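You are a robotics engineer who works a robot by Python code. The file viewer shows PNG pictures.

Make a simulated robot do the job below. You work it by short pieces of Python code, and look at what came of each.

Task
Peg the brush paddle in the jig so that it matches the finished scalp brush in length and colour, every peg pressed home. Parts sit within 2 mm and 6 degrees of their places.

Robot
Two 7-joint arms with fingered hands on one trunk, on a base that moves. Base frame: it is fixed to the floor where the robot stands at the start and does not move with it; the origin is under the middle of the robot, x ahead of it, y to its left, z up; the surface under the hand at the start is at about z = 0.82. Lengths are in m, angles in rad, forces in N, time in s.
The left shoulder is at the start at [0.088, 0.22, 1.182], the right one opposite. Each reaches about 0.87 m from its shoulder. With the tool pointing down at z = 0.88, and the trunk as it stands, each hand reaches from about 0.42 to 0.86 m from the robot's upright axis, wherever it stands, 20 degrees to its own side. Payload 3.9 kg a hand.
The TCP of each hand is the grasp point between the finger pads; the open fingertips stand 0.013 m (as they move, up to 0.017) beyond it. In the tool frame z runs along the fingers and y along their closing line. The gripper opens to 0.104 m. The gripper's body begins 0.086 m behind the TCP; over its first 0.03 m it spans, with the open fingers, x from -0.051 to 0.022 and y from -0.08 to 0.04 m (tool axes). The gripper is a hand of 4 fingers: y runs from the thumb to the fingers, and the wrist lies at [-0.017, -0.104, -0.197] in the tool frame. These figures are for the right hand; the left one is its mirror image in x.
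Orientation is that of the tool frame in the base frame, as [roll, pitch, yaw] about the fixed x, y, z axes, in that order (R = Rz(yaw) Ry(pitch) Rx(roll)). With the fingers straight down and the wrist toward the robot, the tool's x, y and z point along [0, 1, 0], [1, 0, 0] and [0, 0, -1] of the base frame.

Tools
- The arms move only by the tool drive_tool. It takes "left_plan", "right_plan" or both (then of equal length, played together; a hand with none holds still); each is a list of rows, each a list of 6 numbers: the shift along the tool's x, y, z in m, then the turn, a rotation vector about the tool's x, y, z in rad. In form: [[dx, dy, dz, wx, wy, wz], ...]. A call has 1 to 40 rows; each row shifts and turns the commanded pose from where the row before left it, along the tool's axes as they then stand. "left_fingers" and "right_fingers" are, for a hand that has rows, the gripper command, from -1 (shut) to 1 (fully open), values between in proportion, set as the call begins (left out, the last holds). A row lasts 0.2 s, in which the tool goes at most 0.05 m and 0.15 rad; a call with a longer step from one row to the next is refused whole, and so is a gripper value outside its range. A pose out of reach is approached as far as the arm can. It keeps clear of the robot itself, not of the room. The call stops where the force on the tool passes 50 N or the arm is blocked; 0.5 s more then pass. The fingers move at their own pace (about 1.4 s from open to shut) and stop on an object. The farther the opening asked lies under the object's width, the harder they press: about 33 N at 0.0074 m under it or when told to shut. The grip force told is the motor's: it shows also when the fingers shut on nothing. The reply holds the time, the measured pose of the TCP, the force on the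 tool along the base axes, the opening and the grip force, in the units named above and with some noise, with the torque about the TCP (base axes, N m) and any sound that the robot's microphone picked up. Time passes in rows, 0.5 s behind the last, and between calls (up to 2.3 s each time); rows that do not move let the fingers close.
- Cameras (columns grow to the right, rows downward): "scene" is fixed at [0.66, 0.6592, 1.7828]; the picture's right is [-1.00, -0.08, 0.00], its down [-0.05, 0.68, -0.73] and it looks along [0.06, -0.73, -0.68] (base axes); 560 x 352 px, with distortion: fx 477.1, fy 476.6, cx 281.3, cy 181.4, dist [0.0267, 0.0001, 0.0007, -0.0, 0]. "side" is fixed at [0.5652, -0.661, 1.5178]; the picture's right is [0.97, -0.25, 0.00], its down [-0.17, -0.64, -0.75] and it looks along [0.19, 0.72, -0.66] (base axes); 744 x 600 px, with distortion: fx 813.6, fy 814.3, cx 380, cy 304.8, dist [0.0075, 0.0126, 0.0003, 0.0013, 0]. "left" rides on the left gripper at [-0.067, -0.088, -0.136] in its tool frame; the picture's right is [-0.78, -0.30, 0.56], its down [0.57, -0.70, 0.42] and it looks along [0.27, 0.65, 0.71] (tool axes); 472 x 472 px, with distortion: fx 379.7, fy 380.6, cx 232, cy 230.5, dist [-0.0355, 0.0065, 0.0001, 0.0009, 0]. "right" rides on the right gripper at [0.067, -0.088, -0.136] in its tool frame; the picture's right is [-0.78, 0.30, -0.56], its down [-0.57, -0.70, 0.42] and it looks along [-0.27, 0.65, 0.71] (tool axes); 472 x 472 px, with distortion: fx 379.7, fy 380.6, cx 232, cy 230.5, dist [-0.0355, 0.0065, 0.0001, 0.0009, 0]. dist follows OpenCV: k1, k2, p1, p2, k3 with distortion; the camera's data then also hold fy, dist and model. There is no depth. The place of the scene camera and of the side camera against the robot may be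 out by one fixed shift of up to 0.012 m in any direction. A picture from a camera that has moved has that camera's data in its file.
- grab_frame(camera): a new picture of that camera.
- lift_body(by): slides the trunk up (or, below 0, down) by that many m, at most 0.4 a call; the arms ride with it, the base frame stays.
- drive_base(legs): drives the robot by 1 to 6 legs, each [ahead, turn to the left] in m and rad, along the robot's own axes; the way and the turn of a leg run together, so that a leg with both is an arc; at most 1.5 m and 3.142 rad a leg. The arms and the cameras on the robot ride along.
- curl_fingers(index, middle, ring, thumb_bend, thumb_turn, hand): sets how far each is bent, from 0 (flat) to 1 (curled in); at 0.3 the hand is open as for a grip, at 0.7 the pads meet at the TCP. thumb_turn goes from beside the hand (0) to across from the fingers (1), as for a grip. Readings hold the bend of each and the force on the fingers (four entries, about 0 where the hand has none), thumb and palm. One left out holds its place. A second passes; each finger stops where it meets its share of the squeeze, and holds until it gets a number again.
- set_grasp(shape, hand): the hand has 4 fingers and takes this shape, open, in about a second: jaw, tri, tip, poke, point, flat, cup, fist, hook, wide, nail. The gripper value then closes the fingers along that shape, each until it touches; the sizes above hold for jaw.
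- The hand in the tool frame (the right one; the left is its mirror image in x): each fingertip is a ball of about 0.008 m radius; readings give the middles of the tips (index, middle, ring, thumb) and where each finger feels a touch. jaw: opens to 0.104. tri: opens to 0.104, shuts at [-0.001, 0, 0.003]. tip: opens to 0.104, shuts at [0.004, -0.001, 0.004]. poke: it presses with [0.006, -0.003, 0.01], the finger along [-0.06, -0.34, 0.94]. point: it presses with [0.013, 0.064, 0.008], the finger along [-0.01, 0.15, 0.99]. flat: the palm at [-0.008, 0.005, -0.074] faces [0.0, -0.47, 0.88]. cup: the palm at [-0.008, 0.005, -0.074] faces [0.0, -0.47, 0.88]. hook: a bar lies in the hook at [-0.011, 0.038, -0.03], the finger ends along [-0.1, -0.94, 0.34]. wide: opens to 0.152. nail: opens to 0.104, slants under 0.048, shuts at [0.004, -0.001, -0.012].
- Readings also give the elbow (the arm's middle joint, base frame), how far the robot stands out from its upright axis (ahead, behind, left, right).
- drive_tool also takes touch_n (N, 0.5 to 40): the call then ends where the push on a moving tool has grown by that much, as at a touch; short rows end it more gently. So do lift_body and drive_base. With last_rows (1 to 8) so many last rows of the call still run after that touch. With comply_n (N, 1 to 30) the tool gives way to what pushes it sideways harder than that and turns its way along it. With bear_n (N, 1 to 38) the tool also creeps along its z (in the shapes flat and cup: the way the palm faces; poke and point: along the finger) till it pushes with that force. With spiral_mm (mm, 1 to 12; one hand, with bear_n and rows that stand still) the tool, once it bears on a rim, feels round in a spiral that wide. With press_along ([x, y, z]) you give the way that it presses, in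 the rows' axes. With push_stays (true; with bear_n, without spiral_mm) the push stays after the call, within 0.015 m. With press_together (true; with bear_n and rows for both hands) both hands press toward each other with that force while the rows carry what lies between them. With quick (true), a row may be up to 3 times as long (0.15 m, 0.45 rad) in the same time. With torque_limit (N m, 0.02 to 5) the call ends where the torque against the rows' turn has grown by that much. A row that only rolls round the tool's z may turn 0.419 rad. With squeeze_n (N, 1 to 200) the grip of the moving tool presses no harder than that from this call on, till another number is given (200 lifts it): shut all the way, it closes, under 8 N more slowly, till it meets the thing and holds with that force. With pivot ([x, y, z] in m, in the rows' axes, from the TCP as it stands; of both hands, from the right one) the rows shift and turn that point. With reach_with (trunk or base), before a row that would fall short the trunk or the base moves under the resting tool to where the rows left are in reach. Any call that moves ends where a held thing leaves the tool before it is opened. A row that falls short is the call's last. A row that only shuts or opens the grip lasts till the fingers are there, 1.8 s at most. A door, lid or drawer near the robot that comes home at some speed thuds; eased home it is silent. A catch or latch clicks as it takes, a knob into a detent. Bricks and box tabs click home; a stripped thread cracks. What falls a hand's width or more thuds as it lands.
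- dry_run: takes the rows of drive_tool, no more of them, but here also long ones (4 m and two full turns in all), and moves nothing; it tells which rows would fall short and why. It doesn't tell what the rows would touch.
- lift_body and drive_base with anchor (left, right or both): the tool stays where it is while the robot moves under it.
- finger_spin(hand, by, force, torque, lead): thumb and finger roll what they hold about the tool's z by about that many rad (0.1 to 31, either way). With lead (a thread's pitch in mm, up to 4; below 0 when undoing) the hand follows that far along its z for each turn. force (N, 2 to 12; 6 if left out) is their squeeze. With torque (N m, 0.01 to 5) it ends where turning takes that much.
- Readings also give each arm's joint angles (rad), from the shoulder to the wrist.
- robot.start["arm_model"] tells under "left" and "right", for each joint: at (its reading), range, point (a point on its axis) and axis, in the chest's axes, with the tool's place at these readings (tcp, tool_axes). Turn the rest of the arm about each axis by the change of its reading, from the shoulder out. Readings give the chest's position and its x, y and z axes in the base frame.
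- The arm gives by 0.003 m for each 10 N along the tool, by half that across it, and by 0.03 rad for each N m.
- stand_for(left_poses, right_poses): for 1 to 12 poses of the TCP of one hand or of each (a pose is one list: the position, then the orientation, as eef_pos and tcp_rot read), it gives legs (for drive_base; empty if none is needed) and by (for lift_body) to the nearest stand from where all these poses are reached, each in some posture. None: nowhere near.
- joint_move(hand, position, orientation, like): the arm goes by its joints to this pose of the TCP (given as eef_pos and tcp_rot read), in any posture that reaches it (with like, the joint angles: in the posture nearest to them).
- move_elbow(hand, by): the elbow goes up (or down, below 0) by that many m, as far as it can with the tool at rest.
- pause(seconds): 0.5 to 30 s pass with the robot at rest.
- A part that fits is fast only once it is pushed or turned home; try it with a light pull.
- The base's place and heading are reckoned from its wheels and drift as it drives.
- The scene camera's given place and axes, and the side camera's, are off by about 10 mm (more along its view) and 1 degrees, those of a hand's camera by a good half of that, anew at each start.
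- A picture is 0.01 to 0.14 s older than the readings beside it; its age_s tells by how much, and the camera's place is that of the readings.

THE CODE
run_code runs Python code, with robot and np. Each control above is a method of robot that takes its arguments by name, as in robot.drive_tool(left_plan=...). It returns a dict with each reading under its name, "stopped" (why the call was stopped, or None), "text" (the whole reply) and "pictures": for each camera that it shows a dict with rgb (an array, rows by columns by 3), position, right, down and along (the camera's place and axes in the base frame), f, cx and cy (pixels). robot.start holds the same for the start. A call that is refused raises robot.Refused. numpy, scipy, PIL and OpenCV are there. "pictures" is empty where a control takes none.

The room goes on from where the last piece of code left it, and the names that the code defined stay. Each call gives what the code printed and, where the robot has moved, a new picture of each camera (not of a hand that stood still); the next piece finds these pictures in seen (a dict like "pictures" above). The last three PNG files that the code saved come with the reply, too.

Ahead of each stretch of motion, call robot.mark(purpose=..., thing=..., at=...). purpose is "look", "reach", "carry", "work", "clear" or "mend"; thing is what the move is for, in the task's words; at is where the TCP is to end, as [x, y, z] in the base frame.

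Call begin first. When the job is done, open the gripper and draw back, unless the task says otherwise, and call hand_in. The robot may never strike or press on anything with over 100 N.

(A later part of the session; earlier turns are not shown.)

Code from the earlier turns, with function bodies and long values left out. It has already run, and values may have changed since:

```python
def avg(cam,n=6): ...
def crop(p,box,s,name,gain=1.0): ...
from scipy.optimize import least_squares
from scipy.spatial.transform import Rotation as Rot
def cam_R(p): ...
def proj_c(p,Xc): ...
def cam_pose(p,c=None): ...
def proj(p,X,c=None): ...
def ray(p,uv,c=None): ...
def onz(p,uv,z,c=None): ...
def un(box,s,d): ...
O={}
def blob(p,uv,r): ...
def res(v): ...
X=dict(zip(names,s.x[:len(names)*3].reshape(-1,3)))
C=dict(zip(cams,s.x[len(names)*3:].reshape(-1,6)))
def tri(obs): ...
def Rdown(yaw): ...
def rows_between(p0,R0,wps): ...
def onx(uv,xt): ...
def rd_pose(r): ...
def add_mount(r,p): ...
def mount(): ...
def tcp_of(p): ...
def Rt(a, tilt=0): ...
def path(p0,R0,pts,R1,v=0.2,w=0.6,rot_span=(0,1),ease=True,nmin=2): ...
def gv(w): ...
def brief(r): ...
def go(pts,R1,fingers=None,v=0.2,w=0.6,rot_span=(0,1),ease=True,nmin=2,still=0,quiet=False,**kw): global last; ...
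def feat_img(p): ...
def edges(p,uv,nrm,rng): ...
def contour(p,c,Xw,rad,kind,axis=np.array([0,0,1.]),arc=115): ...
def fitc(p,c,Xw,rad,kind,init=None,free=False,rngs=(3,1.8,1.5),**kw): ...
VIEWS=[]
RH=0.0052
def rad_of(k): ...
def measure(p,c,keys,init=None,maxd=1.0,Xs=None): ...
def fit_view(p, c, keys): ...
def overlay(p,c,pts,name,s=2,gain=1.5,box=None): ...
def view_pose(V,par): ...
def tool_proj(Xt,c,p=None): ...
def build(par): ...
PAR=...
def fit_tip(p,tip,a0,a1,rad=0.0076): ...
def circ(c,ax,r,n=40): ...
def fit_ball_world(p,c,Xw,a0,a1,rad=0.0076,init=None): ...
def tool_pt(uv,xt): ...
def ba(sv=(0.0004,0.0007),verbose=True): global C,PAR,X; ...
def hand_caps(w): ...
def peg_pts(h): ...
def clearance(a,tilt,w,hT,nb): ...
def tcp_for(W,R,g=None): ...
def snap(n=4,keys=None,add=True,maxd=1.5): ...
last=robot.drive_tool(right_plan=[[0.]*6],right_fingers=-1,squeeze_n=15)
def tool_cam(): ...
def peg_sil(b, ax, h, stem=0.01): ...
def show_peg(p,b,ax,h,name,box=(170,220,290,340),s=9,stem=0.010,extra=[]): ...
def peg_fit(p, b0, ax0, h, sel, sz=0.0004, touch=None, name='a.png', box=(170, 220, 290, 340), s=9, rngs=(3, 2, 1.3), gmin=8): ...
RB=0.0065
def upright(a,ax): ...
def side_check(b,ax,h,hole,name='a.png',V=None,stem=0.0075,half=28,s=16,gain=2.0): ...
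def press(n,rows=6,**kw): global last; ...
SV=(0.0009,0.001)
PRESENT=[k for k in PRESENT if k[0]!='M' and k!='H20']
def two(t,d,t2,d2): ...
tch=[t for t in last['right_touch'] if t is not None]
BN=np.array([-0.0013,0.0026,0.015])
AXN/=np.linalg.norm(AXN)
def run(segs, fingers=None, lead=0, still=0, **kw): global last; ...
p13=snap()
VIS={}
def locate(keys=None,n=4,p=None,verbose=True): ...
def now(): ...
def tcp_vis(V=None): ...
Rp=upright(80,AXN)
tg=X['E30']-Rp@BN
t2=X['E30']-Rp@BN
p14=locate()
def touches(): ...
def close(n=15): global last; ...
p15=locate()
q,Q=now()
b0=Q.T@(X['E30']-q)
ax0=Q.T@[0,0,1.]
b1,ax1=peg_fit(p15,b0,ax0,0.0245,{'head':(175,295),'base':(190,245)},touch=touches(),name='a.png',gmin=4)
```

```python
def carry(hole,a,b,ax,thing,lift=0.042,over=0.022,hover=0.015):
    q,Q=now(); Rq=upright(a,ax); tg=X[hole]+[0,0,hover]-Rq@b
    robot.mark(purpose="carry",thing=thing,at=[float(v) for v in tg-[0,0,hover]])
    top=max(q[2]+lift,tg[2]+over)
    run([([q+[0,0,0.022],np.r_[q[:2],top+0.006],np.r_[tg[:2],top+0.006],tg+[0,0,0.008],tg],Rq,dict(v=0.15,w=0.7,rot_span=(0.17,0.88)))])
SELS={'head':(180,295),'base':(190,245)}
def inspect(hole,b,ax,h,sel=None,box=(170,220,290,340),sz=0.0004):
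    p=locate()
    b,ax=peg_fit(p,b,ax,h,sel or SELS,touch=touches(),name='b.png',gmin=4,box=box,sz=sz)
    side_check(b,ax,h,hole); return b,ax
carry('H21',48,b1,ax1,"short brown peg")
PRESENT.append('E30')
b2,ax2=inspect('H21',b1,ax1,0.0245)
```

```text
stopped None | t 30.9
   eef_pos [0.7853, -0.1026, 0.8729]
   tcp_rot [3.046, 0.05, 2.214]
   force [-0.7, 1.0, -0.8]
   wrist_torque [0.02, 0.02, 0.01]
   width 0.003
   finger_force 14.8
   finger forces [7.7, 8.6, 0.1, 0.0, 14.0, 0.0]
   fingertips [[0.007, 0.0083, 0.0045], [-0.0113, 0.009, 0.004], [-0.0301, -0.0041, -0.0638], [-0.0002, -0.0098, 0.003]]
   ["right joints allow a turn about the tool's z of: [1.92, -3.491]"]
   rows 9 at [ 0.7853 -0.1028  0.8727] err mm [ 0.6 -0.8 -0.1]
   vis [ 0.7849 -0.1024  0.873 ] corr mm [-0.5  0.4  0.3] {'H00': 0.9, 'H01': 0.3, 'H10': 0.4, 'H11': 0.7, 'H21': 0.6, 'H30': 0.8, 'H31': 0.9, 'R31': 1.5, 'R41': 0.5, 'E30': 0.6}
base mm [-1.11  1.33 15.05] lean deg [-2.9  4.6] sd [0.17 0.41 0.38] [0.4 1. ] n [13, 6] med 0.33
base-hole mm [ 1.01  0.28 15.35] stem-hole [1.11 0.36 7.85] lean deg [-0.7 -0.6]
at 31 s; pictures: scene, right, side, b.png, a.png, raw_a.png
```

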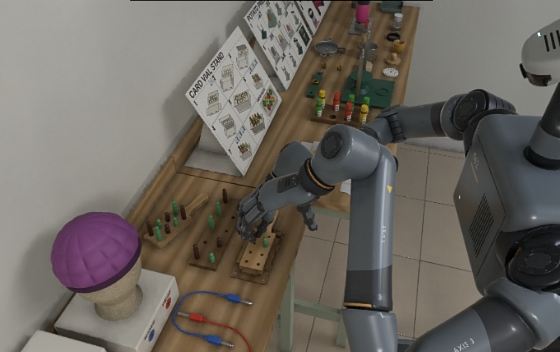

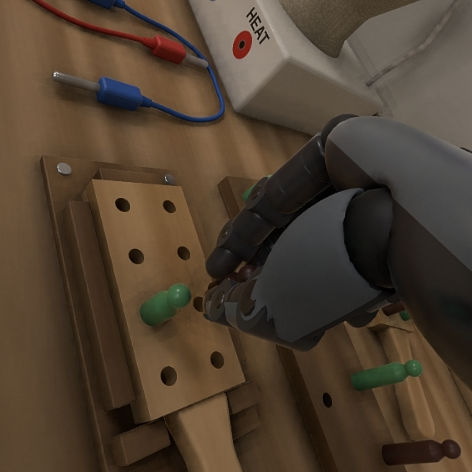

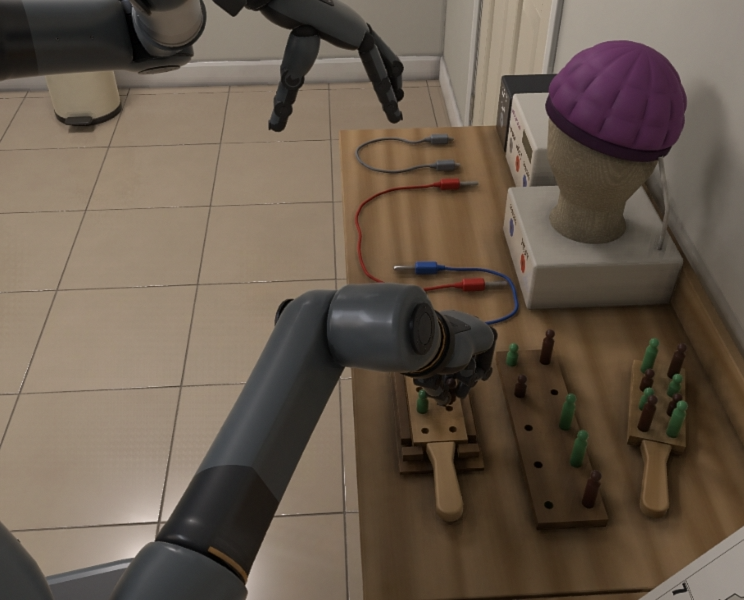

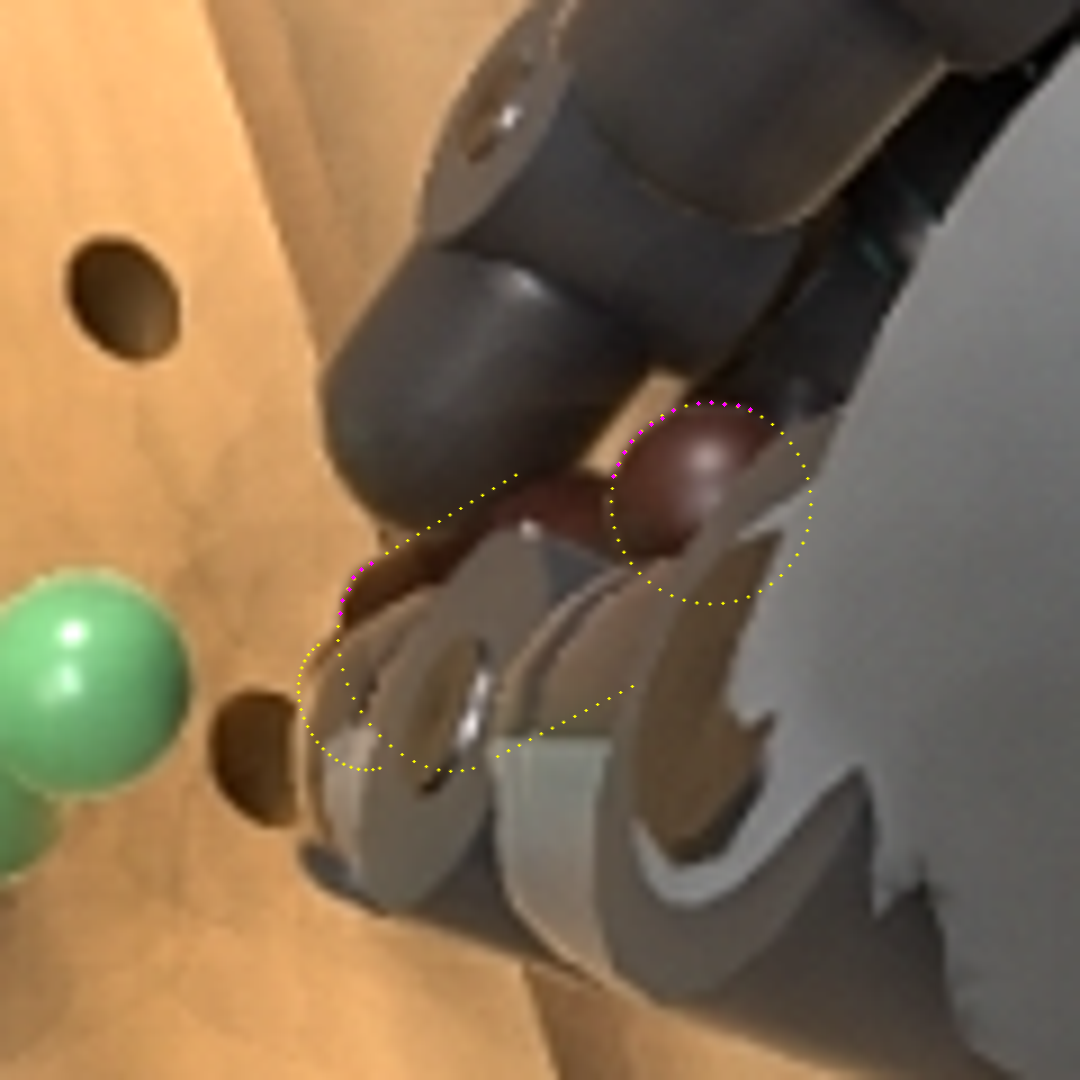

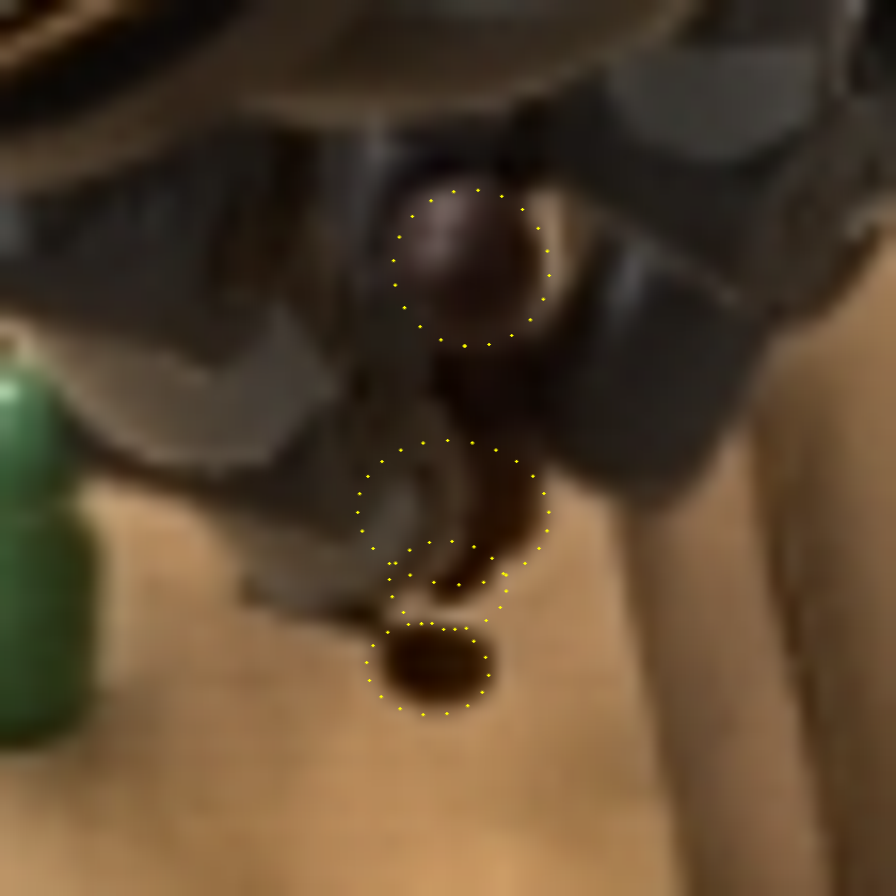

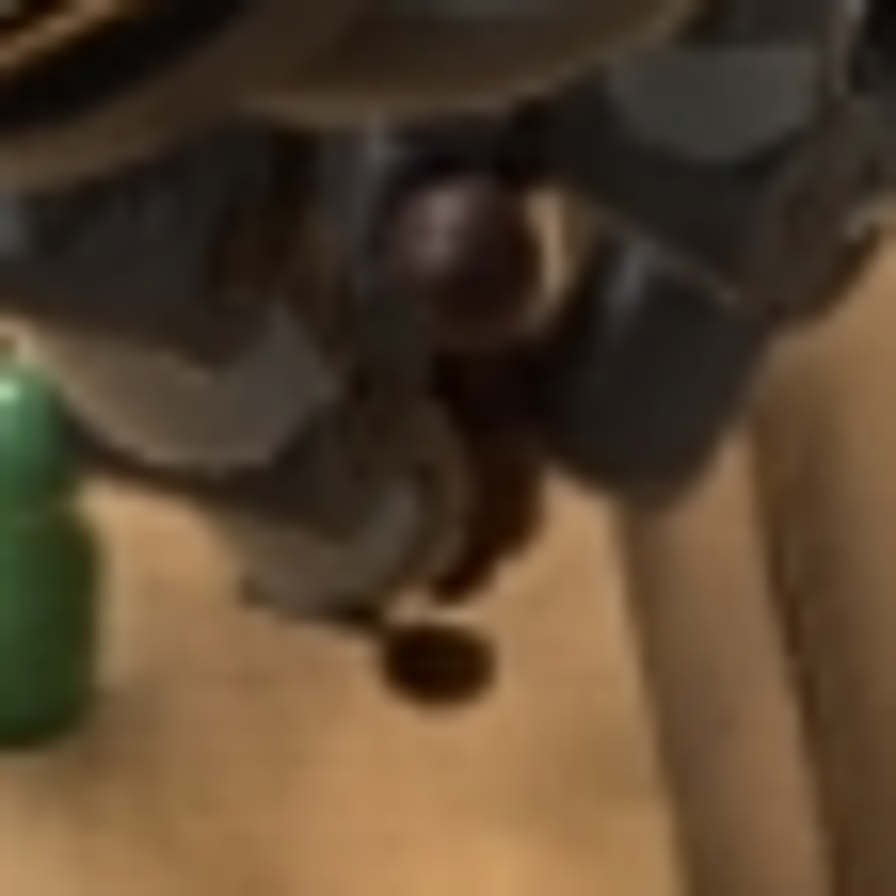

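```python
BIAS=np.array([-0.0005,0,0.0004])
def insert(hole,a,b,ax,h,thing,force=12,bias=BIAS):
    q,Q=now(); Rq=upright(a,ax); tg=X[hole]-Rq@b-bias
    robot.mark(purpose="work",thing=thing,at=[float(v) for v in tg])
    run([([tg+[0,0,0.011],tg+[0,0,0.008],tg+[0,0,0.001]],Rq,dict(v=0.03,rot_span=(0,0.3)))],touch_n=3.5)
    locate(); q,Q=now(); d=q+Q@b+bias-X[hole]; print('   base over hole mm',np.round(d*1e3,1))
    if d[2]<0.0062 and np.hypot(*d[:2])<0.002:
        press(force,rows=4); locate(); q,Q=now(); print('   after press base mm',np.round((q+Q@b+bias-X[hole])*1e3,1))
        return 'snap' in last['text']
    return None
def press(n,rows=6,**kw):
    global last
    q0,Q=now(); d=Q.T@[0,0,-1.]
    last=robot.drive_tool(right_plan=[[0.]*6]*rows,bear_n=n,press_along=[float(a) for a in d],**kw); brief(last); print('   touch',last.get('right_touch'))
ok=insert('H21',48,b2,ax2,0.0245,"short brown peg"); print(ok)
crop(VIS['p'],(150,200,310,360),6,'a.png',2)
```

```text
stopped stopped in row 4 (right hand): the force on the tool changed by as much as was asked; the commanded pose now lies on the row's line, as far along as the tool got | t 32.3
   eef_pos [0.7855, -0.1031, 0.8626]
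   tcp_rot [3.059, 0.052, 2.217]
   force [-0.1, 0.2, 0.2]
   wrist_torque [0.02, 0.05, 0.01]
   width 0.0037
   finger_force 15.0
   finger forces [8.1, 9.0, 0.1, 0.0, 14.2, 0.0]
   fingertips [[0.0066, 0.0079, 0.0037], [-0.0105, 0.0083, 0.0033], [-0.0301, -0.0041, -0.0638], [-0.0002, -0.0098, 0.003]]
   ["right joints allow a turn about the tool's z of: [1.92, -3.491]", "stopped in row 4 (right hand): the force on the tool changed by as much as was asked; the commanded pose now lies on the row's line, as far along as the tool got"]
   rows 4 at [ 0.7855 -0.1032  0.8626] err mm [ 0.9 -0.7  4.3]
   vis [ 0.7849 -0.1028  0.8625] corr mm [-0.5  0.4 -0.1] {'H00': 0.7, 'H01': 0.8, 'H10': 0.2, 'H11': 0.4, 'H30': 1.0, 'H31': 1.0, 'R31': 1.7, 'E30': 0.8}
   base over hole mm [ 0.5 -0.3  5.2]
stopped None | t 33.5
   eef_pos [0.7847, -0.1027, 0.8592]
   tcp_rot [3.053, 0.054, 2.217]
   force [-1.7, 0.5, 9.2]
   wrist_torque [0.01, 0.0, 0.02]
   width 0.0042
   finger_force 15.5
   finger forces [9.2, 9.7, 0.0, 0.0, 16.0, 0.0]
   fingertips [[0.0069, 0.0083, 0.0034], [-0.0105, 0.0083, 0.0033], [-0.0301, -0.0041, -0.0638], [-0.0002, -0.0098, 0.003]]
   ["right joints allow a turn about the tool's z of: [1.92, -3.491]"]
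   touch [[0.0041, 0.0044, 0.0042], [-0.0064, 0.004, 0.0033], None, [-0.001, -0.005, 0.0033]]
   vis [ 0.7848 -0.1029  0.8598] corr mm [-0.2 -0.2  0.9] {'H00': 0.4, 'H01': 0.6, 'H10': 0.7, 'H11': 0.7, 'H30': 0.4, 'H31': 0.9, 'E30': 1.0}
   after press base mm [ 0.5 -0.4  2.6]
False
at 33 s; pictures: scene, right, side, a.png
```

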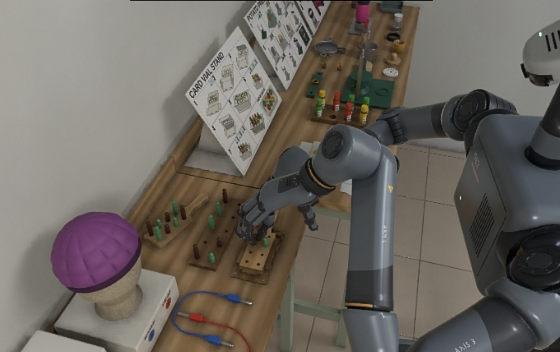

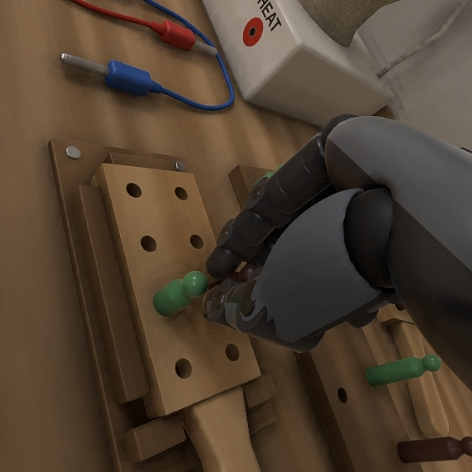

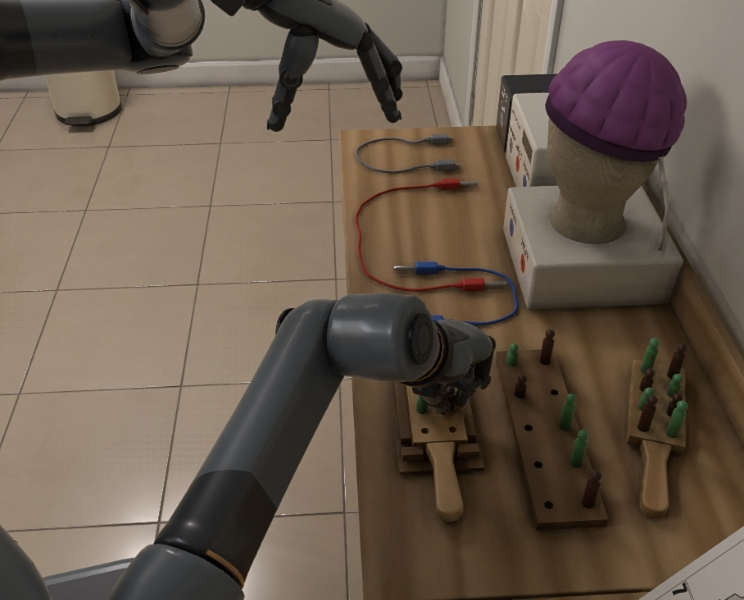

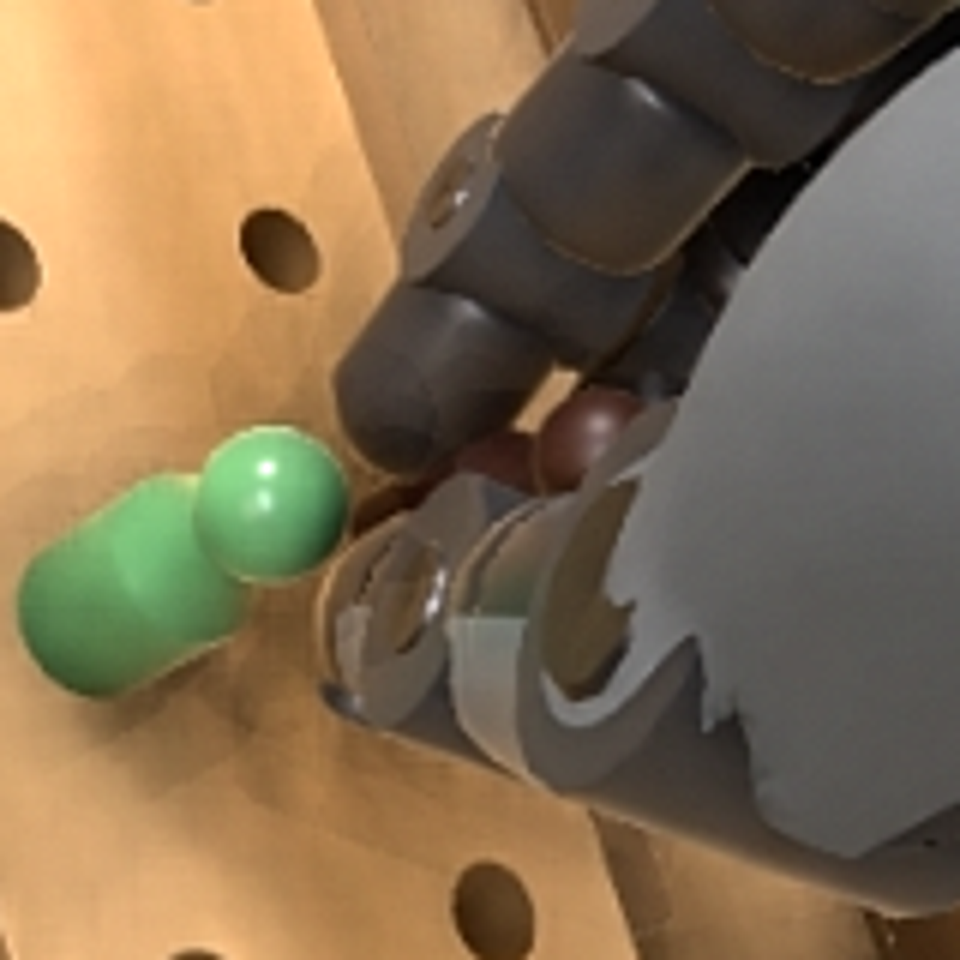

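```python
press(15,rows=4); locate(); q,Q=now(); print(np.round((q+Q@b2+BIAS-X['H21'])*1e3,1))
```

```text
stopped None | t 34.4
   eef_pos [0.7852, -0.1031, 0.8562]
   tcp_rot [3.052, 0.053, 2.218]
   force [-2.9, -0.1, 13.2]
   wrist_torque [0.0, 0.08, 0.02]
   width 0.004
   finger_force 14.7
   finger forces [8.8, 10.6, 0.0, 0.1, 21.7, 0.0]
   fingertips [[0.0069, 0.0083, 0.0034], [-0.011, 0.0089, 0.0022], [-0.0301, -0.0041, -0.0638], [0.0003, -0.01, 0.0016]]
   ["right joints allow a turn about the tool's z of: [1.92, -3.491]", 'heard: snap']
   touch [[0.0035, 0.0049, 0.0036], [-0.008, 0.0068, 0.0029], None, [0.0005, -0.0067, 0.0053]]
   vis [ 0.7849 -0.1027  0.8563] corr mm [-0.3 -0.2  0.6] {'H00': 0.7, 'H01': 0.5, 'H10': 0.2, 'H11': 0.9, 'H30': 0.7, 'H31': 1.0, 'E30': 1.4}
[ 0.5 -0.1 -0.9]
at 34 s; pictures: scene, right, side
```

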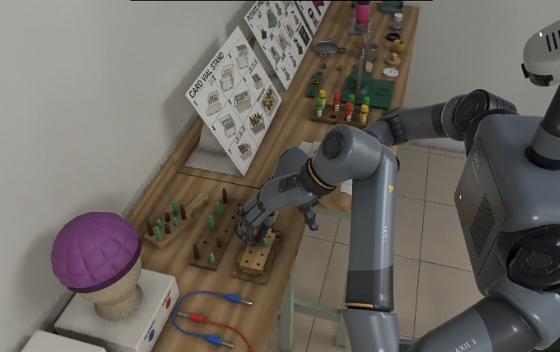

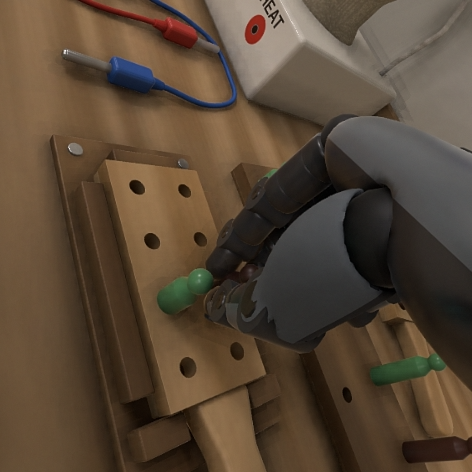

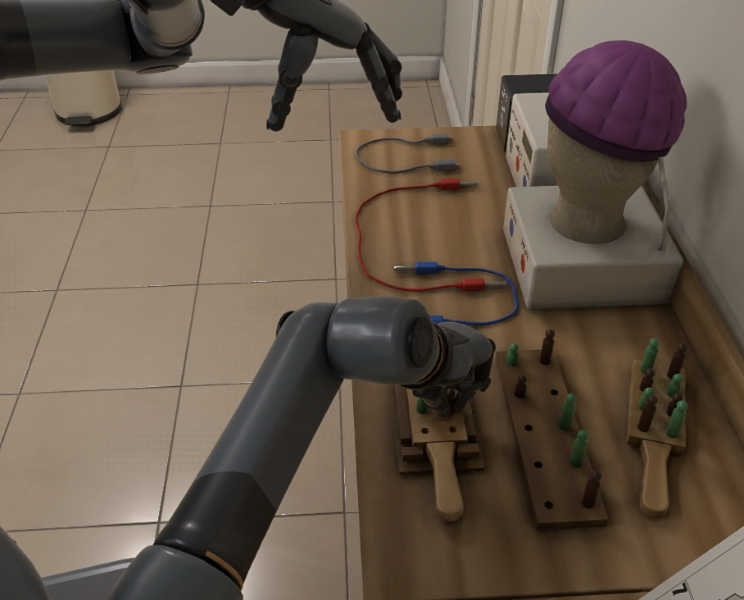

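```python
def release_to(src,a,thing,held,F=15,w=0.022,B=None,AX=None,clear=0.036,hover=0.034,top=None):
    global last
    B=BN if B is None else B; AX=AXN if AX is None else AX
    q,Q=now(); Rp=upright(a,AX); tg=X[src]-Rp@B; hov=tg+[0,0,hover]
    robot.mark(purpose="clear",thing=held,at=[float(v) for v in q+[0,0,0.004]])
    rel=Q.T@[0,0,0.00066*F]; up=Q.T@[0,0,1.]
    last=robot.drive_tool(right_plan=[[float(v) for v in np.r_[rel,0,0,0]]]+[[float(v) for v in np.r_[up*d,0,0,0]] for d in (0.002,0.010,0.012)],right_fingers=gv(w)); brief(last)
    locate(); pc=dict(VIS); q,Q=now()
    robot.mark(purpose="reach",thing=thing,at=[float(v) for v in tg])
    top=top or max(q[2]+0.022,hov[2]+0.016)
    run([([np.r_[q[:2],top],np.r_[hov[:2],top],hov],Rp,dict(v=0.16,w=0.7,rot_span=(0.1,0.9)))])
    locate(); return pc,Rp,tg
def seat_view(vis,hole,h,name):
    p=vis['p']; Rc,tc=tool_cam(); R=vis['Q']@Rc; t=vis['q']+vis['Q']@tc; Hh=X[hole]+[0,0,h]
    pv=dict(p,position=t,right=R[:,0],down=R[:,1],along=R[:,2]); c=proj(pv,Hh-[0,0,h/2])[0].astype(int)
    overlay(p,None,np.r_[contour(pv,None,Hh,RH,'ball',arc=180)[0],proj(pv,circ(X[hole],[0,0,1],RB))],name,10,2,(c[0]-50,c[1]-50,c[0]+50,c[1]+50))
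PRESENT.remove('H21')
pc,Rp,tg=release_to('E10',47,"short brown peg in the rack","short brown peg")
seat_view(pc,'H21',0.0245,'a.png')
```

```text
stopped None | t 35.7
   eef_pos [0.7863, -0.1033, 0.8811]
   tcp_rot [3.058, 0.049, 2.219]
   force [0.3, 0.3, 0.2]
   wrist_torque [0.0, -0.01, -0.01]
   width 0.0221
   finger_force 0.1
   finger forces [0.0, 0.1, 0.1, 0.0, 0.0, 0.1]
   fingertips [[0.0077, 0.0194, 0.0037], [-0.0109, 0.0178, 0.003], [-0.0295, -0.0069, -0.0561], [0.0002, -0.02, 0.0028]]
   ["right joints allow a turn about the tool's z of: [1.92, -3.491]"]
   vis [ 0.7852 -0.1033  0.8813] corr mm [-1.1  0.3 -0.1] {'H00': 0.7, 'H01': 0.6, 'H10': 0.2, 'H11': 0.3, 'H30': 1.1, 'H31': 0.8, 'R31': 0.5, 'R41': 0.7, 'E30': 0.7}
stopped None | t 37.3
   eef_pos [0.8701, -0.0953, 0.8841]
   tcp_rot [3.067, 0.053, 2.19]
   force [0.5, 0.2, 0.3]
   wrist_torque [0.0, -0.03, 0.01]
   width 0.0233
   finger_force 0.0
   finger forces [0.0, 0.0, 0.0, 0.0, 0.0, 0.0]
   fingertips [[0.0077, 0.0194, 0.0037], [-0.0109, 0.0178, 0.003], [-0.0297, -0.0062, -0.0544], [0.0002, -0.02, 0.0028]]
   ["right joints allow a turn about the tool's z of: [2.618, -1.571]"]
   rows 6 at [ 0.8701 -0.0952  0.8838] err mm [-0.7 -0.4  1.2]
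   vis [ 0.8698 -0.0954  0.8839] corr mm [-0.3 -0.2  0.1] {'H01': 0.4, 'H11': 0.9, 'R00': 1.2, 'R10': 1.0, 'E11': 0.5, 'E20': 1.0}
at 37 s; pictures: scene, right, side, a.png
```

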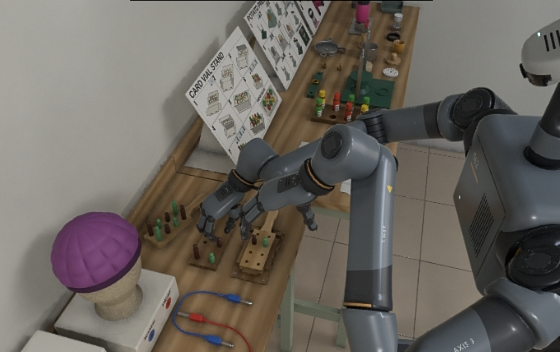

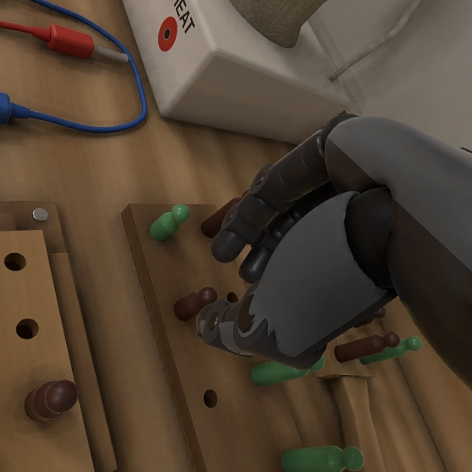

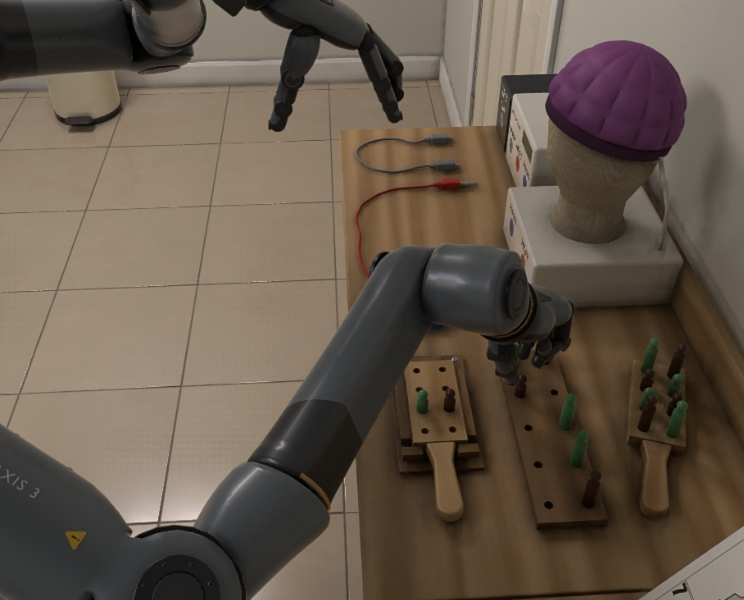

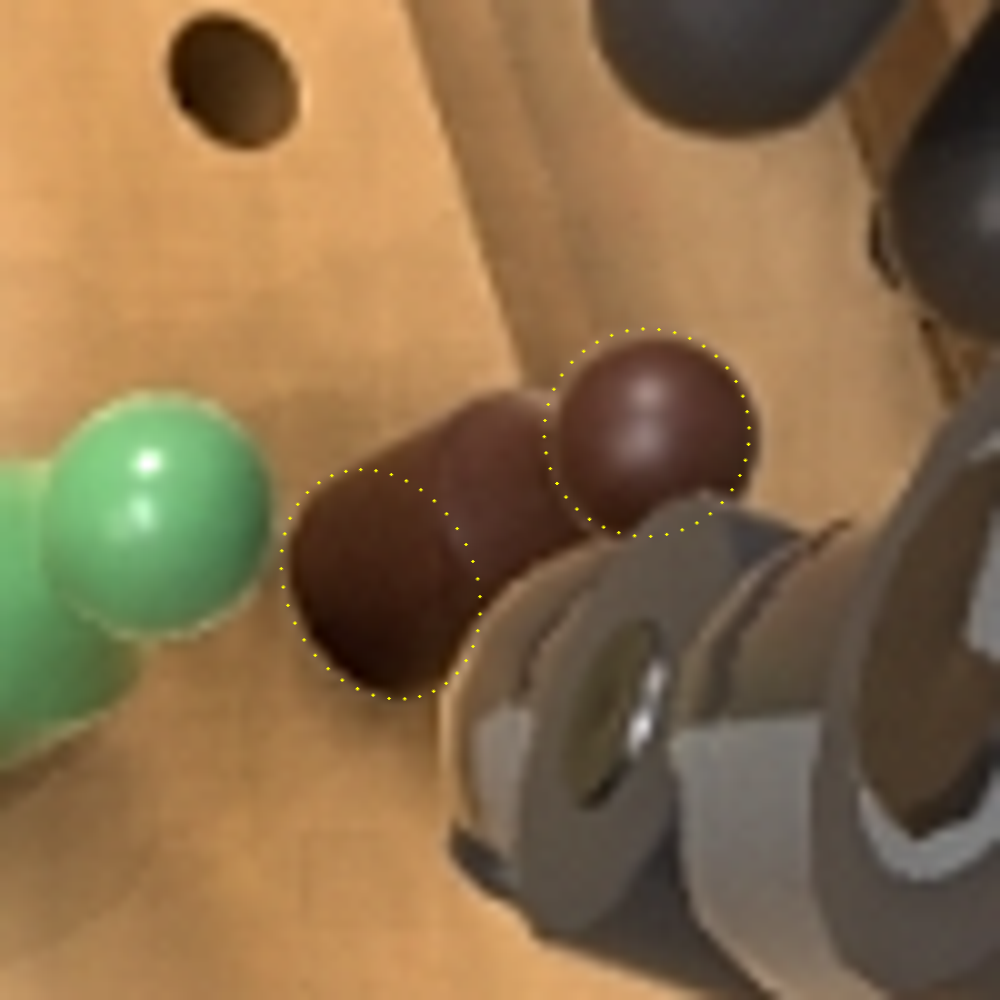

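```python
BN=np.array([-0.0012,0.0018,0.0157]); AXN=np.array([-0.05,0.07,-1.]); AXN/=np.linalg.norm(AXN)
def pick(src,a,h,B=None,AX=None,sel=None,box=(170,220,290,340)):
    B=BN if B is None else B; AX=AXN if AX is None else AX
    Rp=upright(a,AX); tg=X[src]-Rp@B
    run([([tg+[0,0,0.02],tg],Rp,dict(v=0.06))],touch_n=3)
    k='R'+src[1:]
    if k in PRESENT: PRESENT.remove(k)
    p=locate(); q,Q=now(); b0=Q.T@(X[src]-q); print('   peg in tool mm',np.round(b0*1e3,1),last.get('right_touch'))
    if last['stopped'] or np.linalg.norm(b0-B)>0.0028:
        show_peg(p,b0,Q.T@[0,0,1.],h,'a.png',box,stem=0.0075); return None,None
    close()
    p=locate(); q,Q=now(); b0=Q.T@(X[src]-q); ax0=Q.T@[0,0,1.]; print('   ',np.round(b0*1e3,1),ax0)
    PRESENT.append(src)
    return peg_fit(p,b0,ax0,h,sel or SELS,touch=touches(),name='a.png',gmin=4,box=box)
ps=avg('side',8)
def side_heads(ps,items,name='c.png',box=(395,345,485,445)):
    pts=[]
    for k,h in items:
        Hh=X[k]+[0,0,h]; f=fitc(ps,C['side'],Hh,RH,'ball',free=True,rngs=(1.5,1.2,1.0)); print(k,np.round(f[0]-proj(ps,Hh,C['side'])[0],2),round(f[1]*1e3,2),round(f[2],2))
        pts+=list(contour(ps,C['side'],Hh,RH,'ball',arc=180)[0][::2])+list(proj(ps,circ(X[k],[0,0,1],RB,24),C['side']))
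    overlay(ps,None,pts,name,10,1.8,box)
side_heads(ps,[('H20',.0245),('H21',.0245)])
for k in ['H00','H01','H10','H11','H30','H31','E20','E11']: print(k,np.round(blob(ps,O['side'][k],6)-O['side'][k],2),np.round(O['side'][k]-proj(ps,X[k],C['side'])[0],2))
b1,ax1=pick('E10',47,0.0245)
```

```text
H20 [ 0.5  -0.17] 5.26 0.1
H21 [ 0.33 -0.05] 5.2 0.08
H00 [ 0.16 -0.18] [0.13 0.01]
H01 [ 0.19 -0.23] [ 0.09 -0.06]
H10 [-0.16 -0.57] [0.09 0.02]
H11 [0.63 0.27] [0.03 0.01]
H30 [ 0.37 -0.19] [0.02 0.06]
H31 [ 0.3  -0.28] [ 0.05 -0.  ]
E20 [0.01 0.02] [ 0.1  -0.05]
E11 [0.02 0.05] [ 0.06 -0.13]
stopped None | t 39.1
   eef_pos [0.8721, -0.0945, 0.8482]
   tcp_rot [3.077, 0.048, 2.191]
   force [-0.4, -0.3, 0.5]
   wrist_torque [0.0, -0.02, -0.04]
   width 0.0233
   finger_force 0.1
   finger forces [0.1, 0.0, 0.1, 0.0, 0.0, 0.0]
   fingertips [[0.0077, 0.0194, 0.0037], [-0.0109, 0.0178, 0.003], [-0.0297, -0.0062, -0.0544], [0.0002, -0.02, 0.0028]]
   ["right joints allow a turn about the tool's z of: [2.443, -1.396]"]
   rows 5 at [ 0.8725 -0.0945  0.8483] err mm [ 1.  -0.1 -1.1]
   vis [ 0.8726 -0.0945  0.8489] corr mm [0.  0.  0.6] {'H01': 0.8, 'H11': 1.1, 'R00': 1.1, 'E20': 0.6}
   peg in tool mm [-0.6  1.1 15.1] None
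stopped None | t 40.5
   eef_pos [0.872, -0.0941, 0.8485]
   tcp_rot [3.077, 0.048, 2.191]
   force [-0.3, 0.4, 0.3]
   wrist_torque [-0.01, -0.03, -0.01]
   width 0.006
   finger_force 9.8
   finger forces [1.7, 2.5, 0.1, 0.0, 4.2, 0.0]
   fingertips [[0.0076, 0.01, 0.0039], [-0.0107, 0.0101, 0.0035], [-0.0297, -0.0062, -0.0544], [0.0001, -0.0107, 0.0029]]
   ["right joints allow a turn about the tool's z of: [2.443, -1.396]"]
   touch [[0.0033, 0.0058, 0.0039], [-0.0071, 0.0044, 0.0029], None, [-0.0013, -0.0054, 0.0029]]
   vis [ 0.8725 -0.0941  0.8492] corr mm [0.  0.  0.6] {'H01': 0.6, 'H11': 1.0, 'R00': 1.2, 'E20': 0.7}
    [-0.9  0.9 15.4] [-0.0496  0.067  -0.9965]
base mm [-1.11  0.23 15.37] lean deg [-3.1  4.6] sd [0.16 0.39 0.37] [0.4 1. ] n [13, 6] med 0.25
at 40 s; pictures: scene, right, side, c.png, a.png
```

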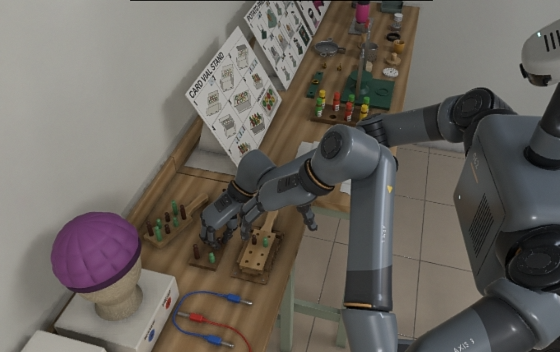

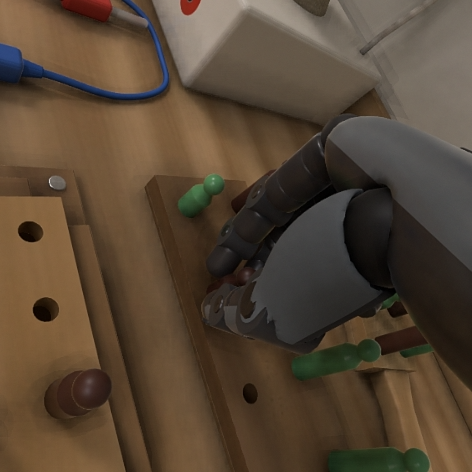

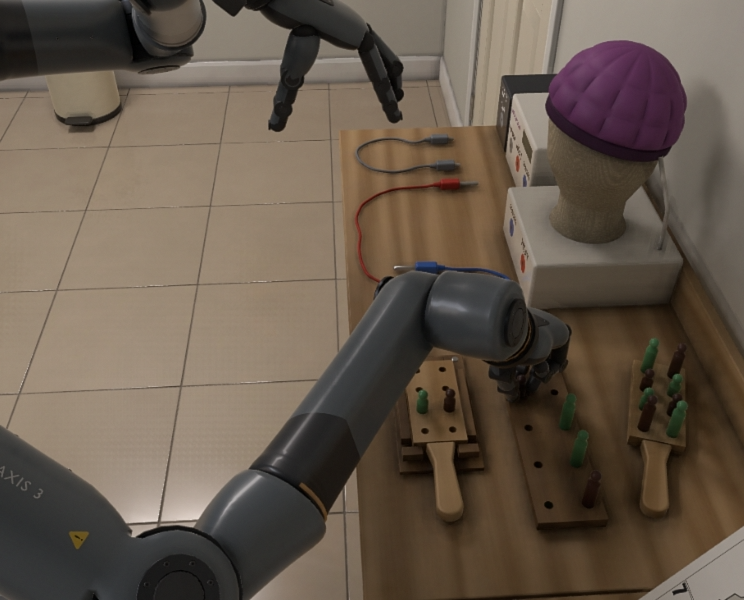

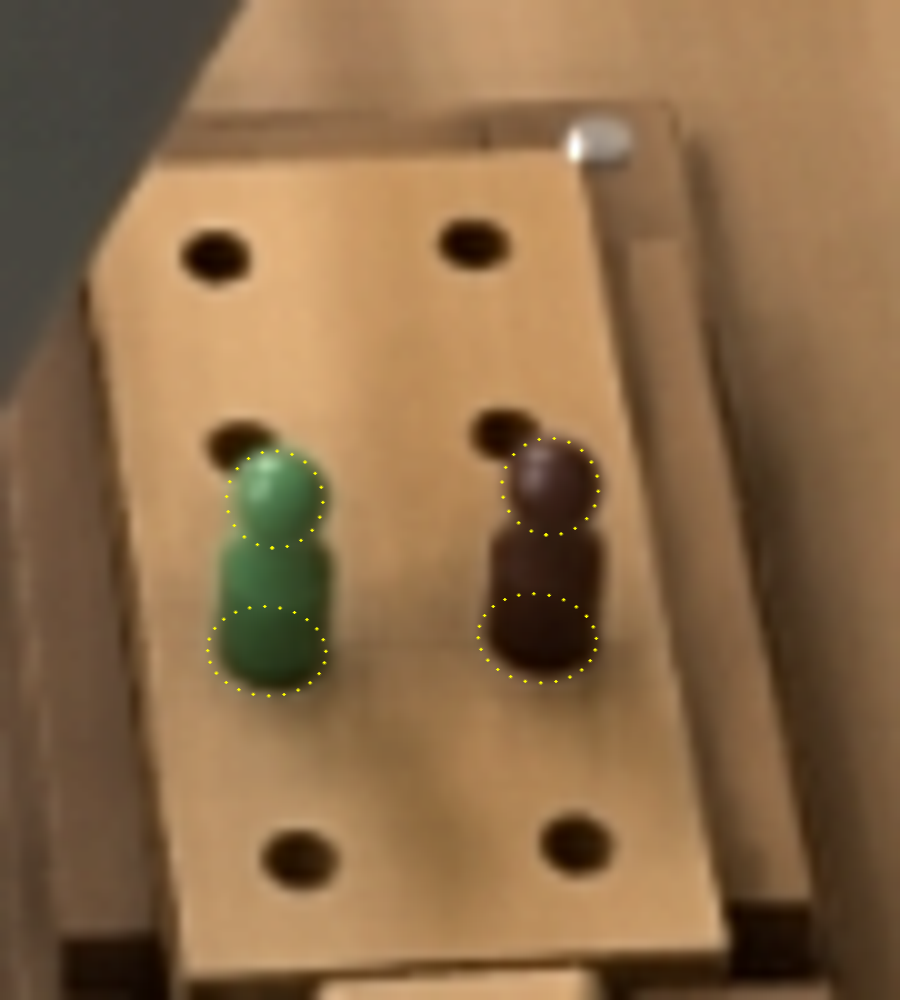

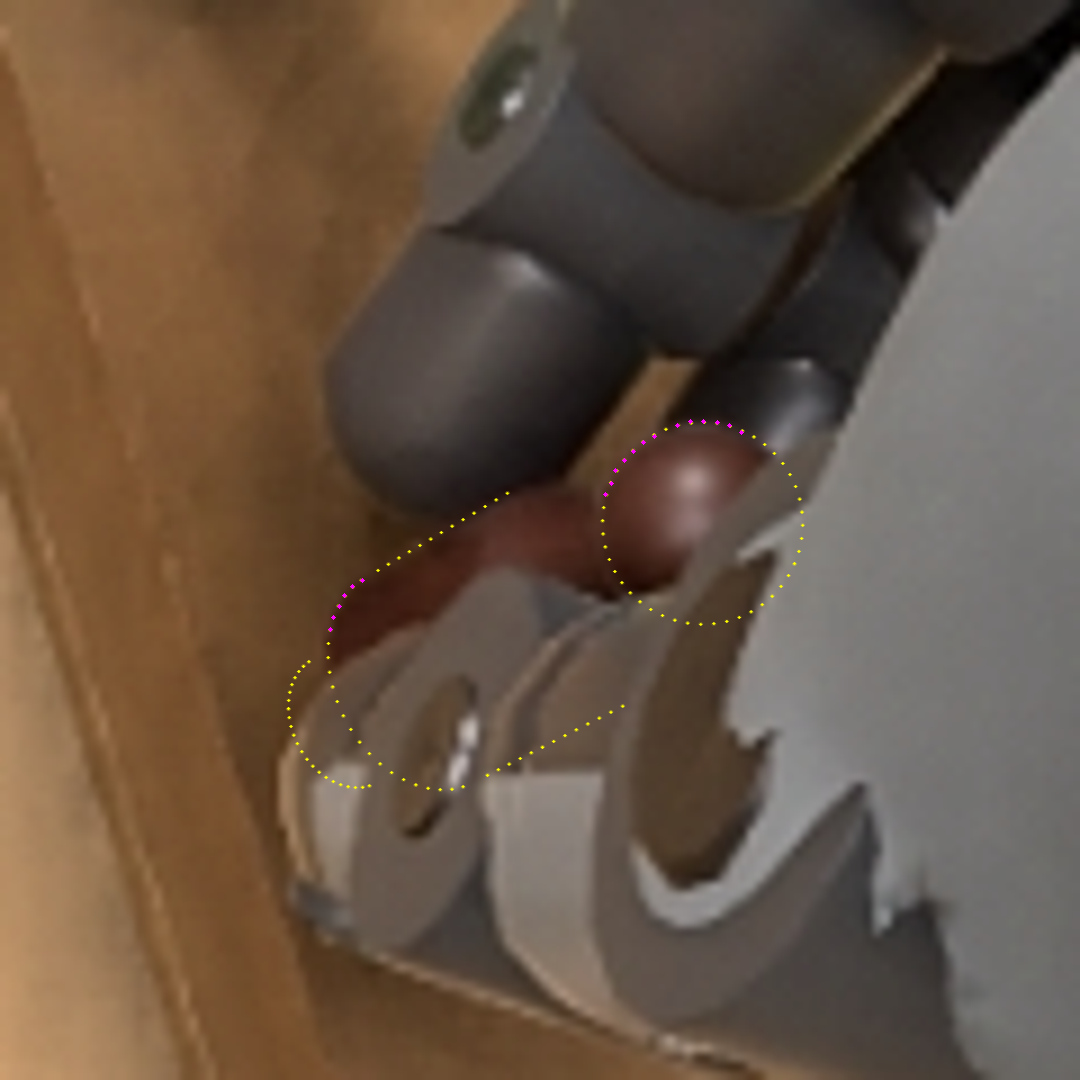

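```python
def HK(): return [k for k in PRESENT if k[0]=='H']
def inspect(hole,b,ax,h,sel=None,box=(170,220,290,340),sz=0.0004):
    p=locate(keys=HK())
    if len(VIS['ob'])<3: p=locate(p=p)
    b,ax=peg_fit(p,b,ax,h,sel or SELS,touch=touches(),name='b.png',gmin=4,box=box,sz=sz)
    side_check(b,ax,h,hole); return b,ax
carry('H10',44,b1+[0,0.0008,0],ax1,"short brown peg")
b2,ax2=inspect('H10',b1,ax1,0.0245)
```

```text
stopped None | t 42.6
   eef_pos [0.7599, -0.0675, 0.8731]
   tcp_rot [3.068, 0.055, 2.154]
   force [0.6, 0.2, 0.2]
   wrist_torque [0.01, -0.01, -0.01]
   width 0.0047
   finger_force 14.8
   finger forces [5.5, 7.9, 0.1, 0.0, 12.8, 0.0]
   fingertips [[0.0075, 0.0085, 0.004], [-0.0107, 0.0101, 0.0035], [-0.0302, -0.0033, -0.0652], [0.0009, -0.0101, 0.0015]]
   ["right joints allow a turn about the tool's z of: [1.571, -2.967]"]
   rows 9 at [ 0.7599 -0.0678  0.8731] err mm [-0.7 -0.9  0.1]
   vis [ 0.7601 -0.0675  0.873 ] corr mm [ 0.2  0.3 -0.2] {'H00': 0.3, 'H10': 0.4, 'H30': 0.3, 'H31': 0.4}
base mm [-1.27  1.62 15.27] lean deg [-2.5  5.1] sd [0.17 0.41 0.38] [0.4 1. ] n [15, 6] med 0.34
base-hole mm [ 0.08 -0.36 15.08] stem-hole [ 0.04 -0.48  7.58] lean deg [0.3 0.9]
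at 43 s; pictures: scene, right, side, b.png, a.png, raw_a.png
```

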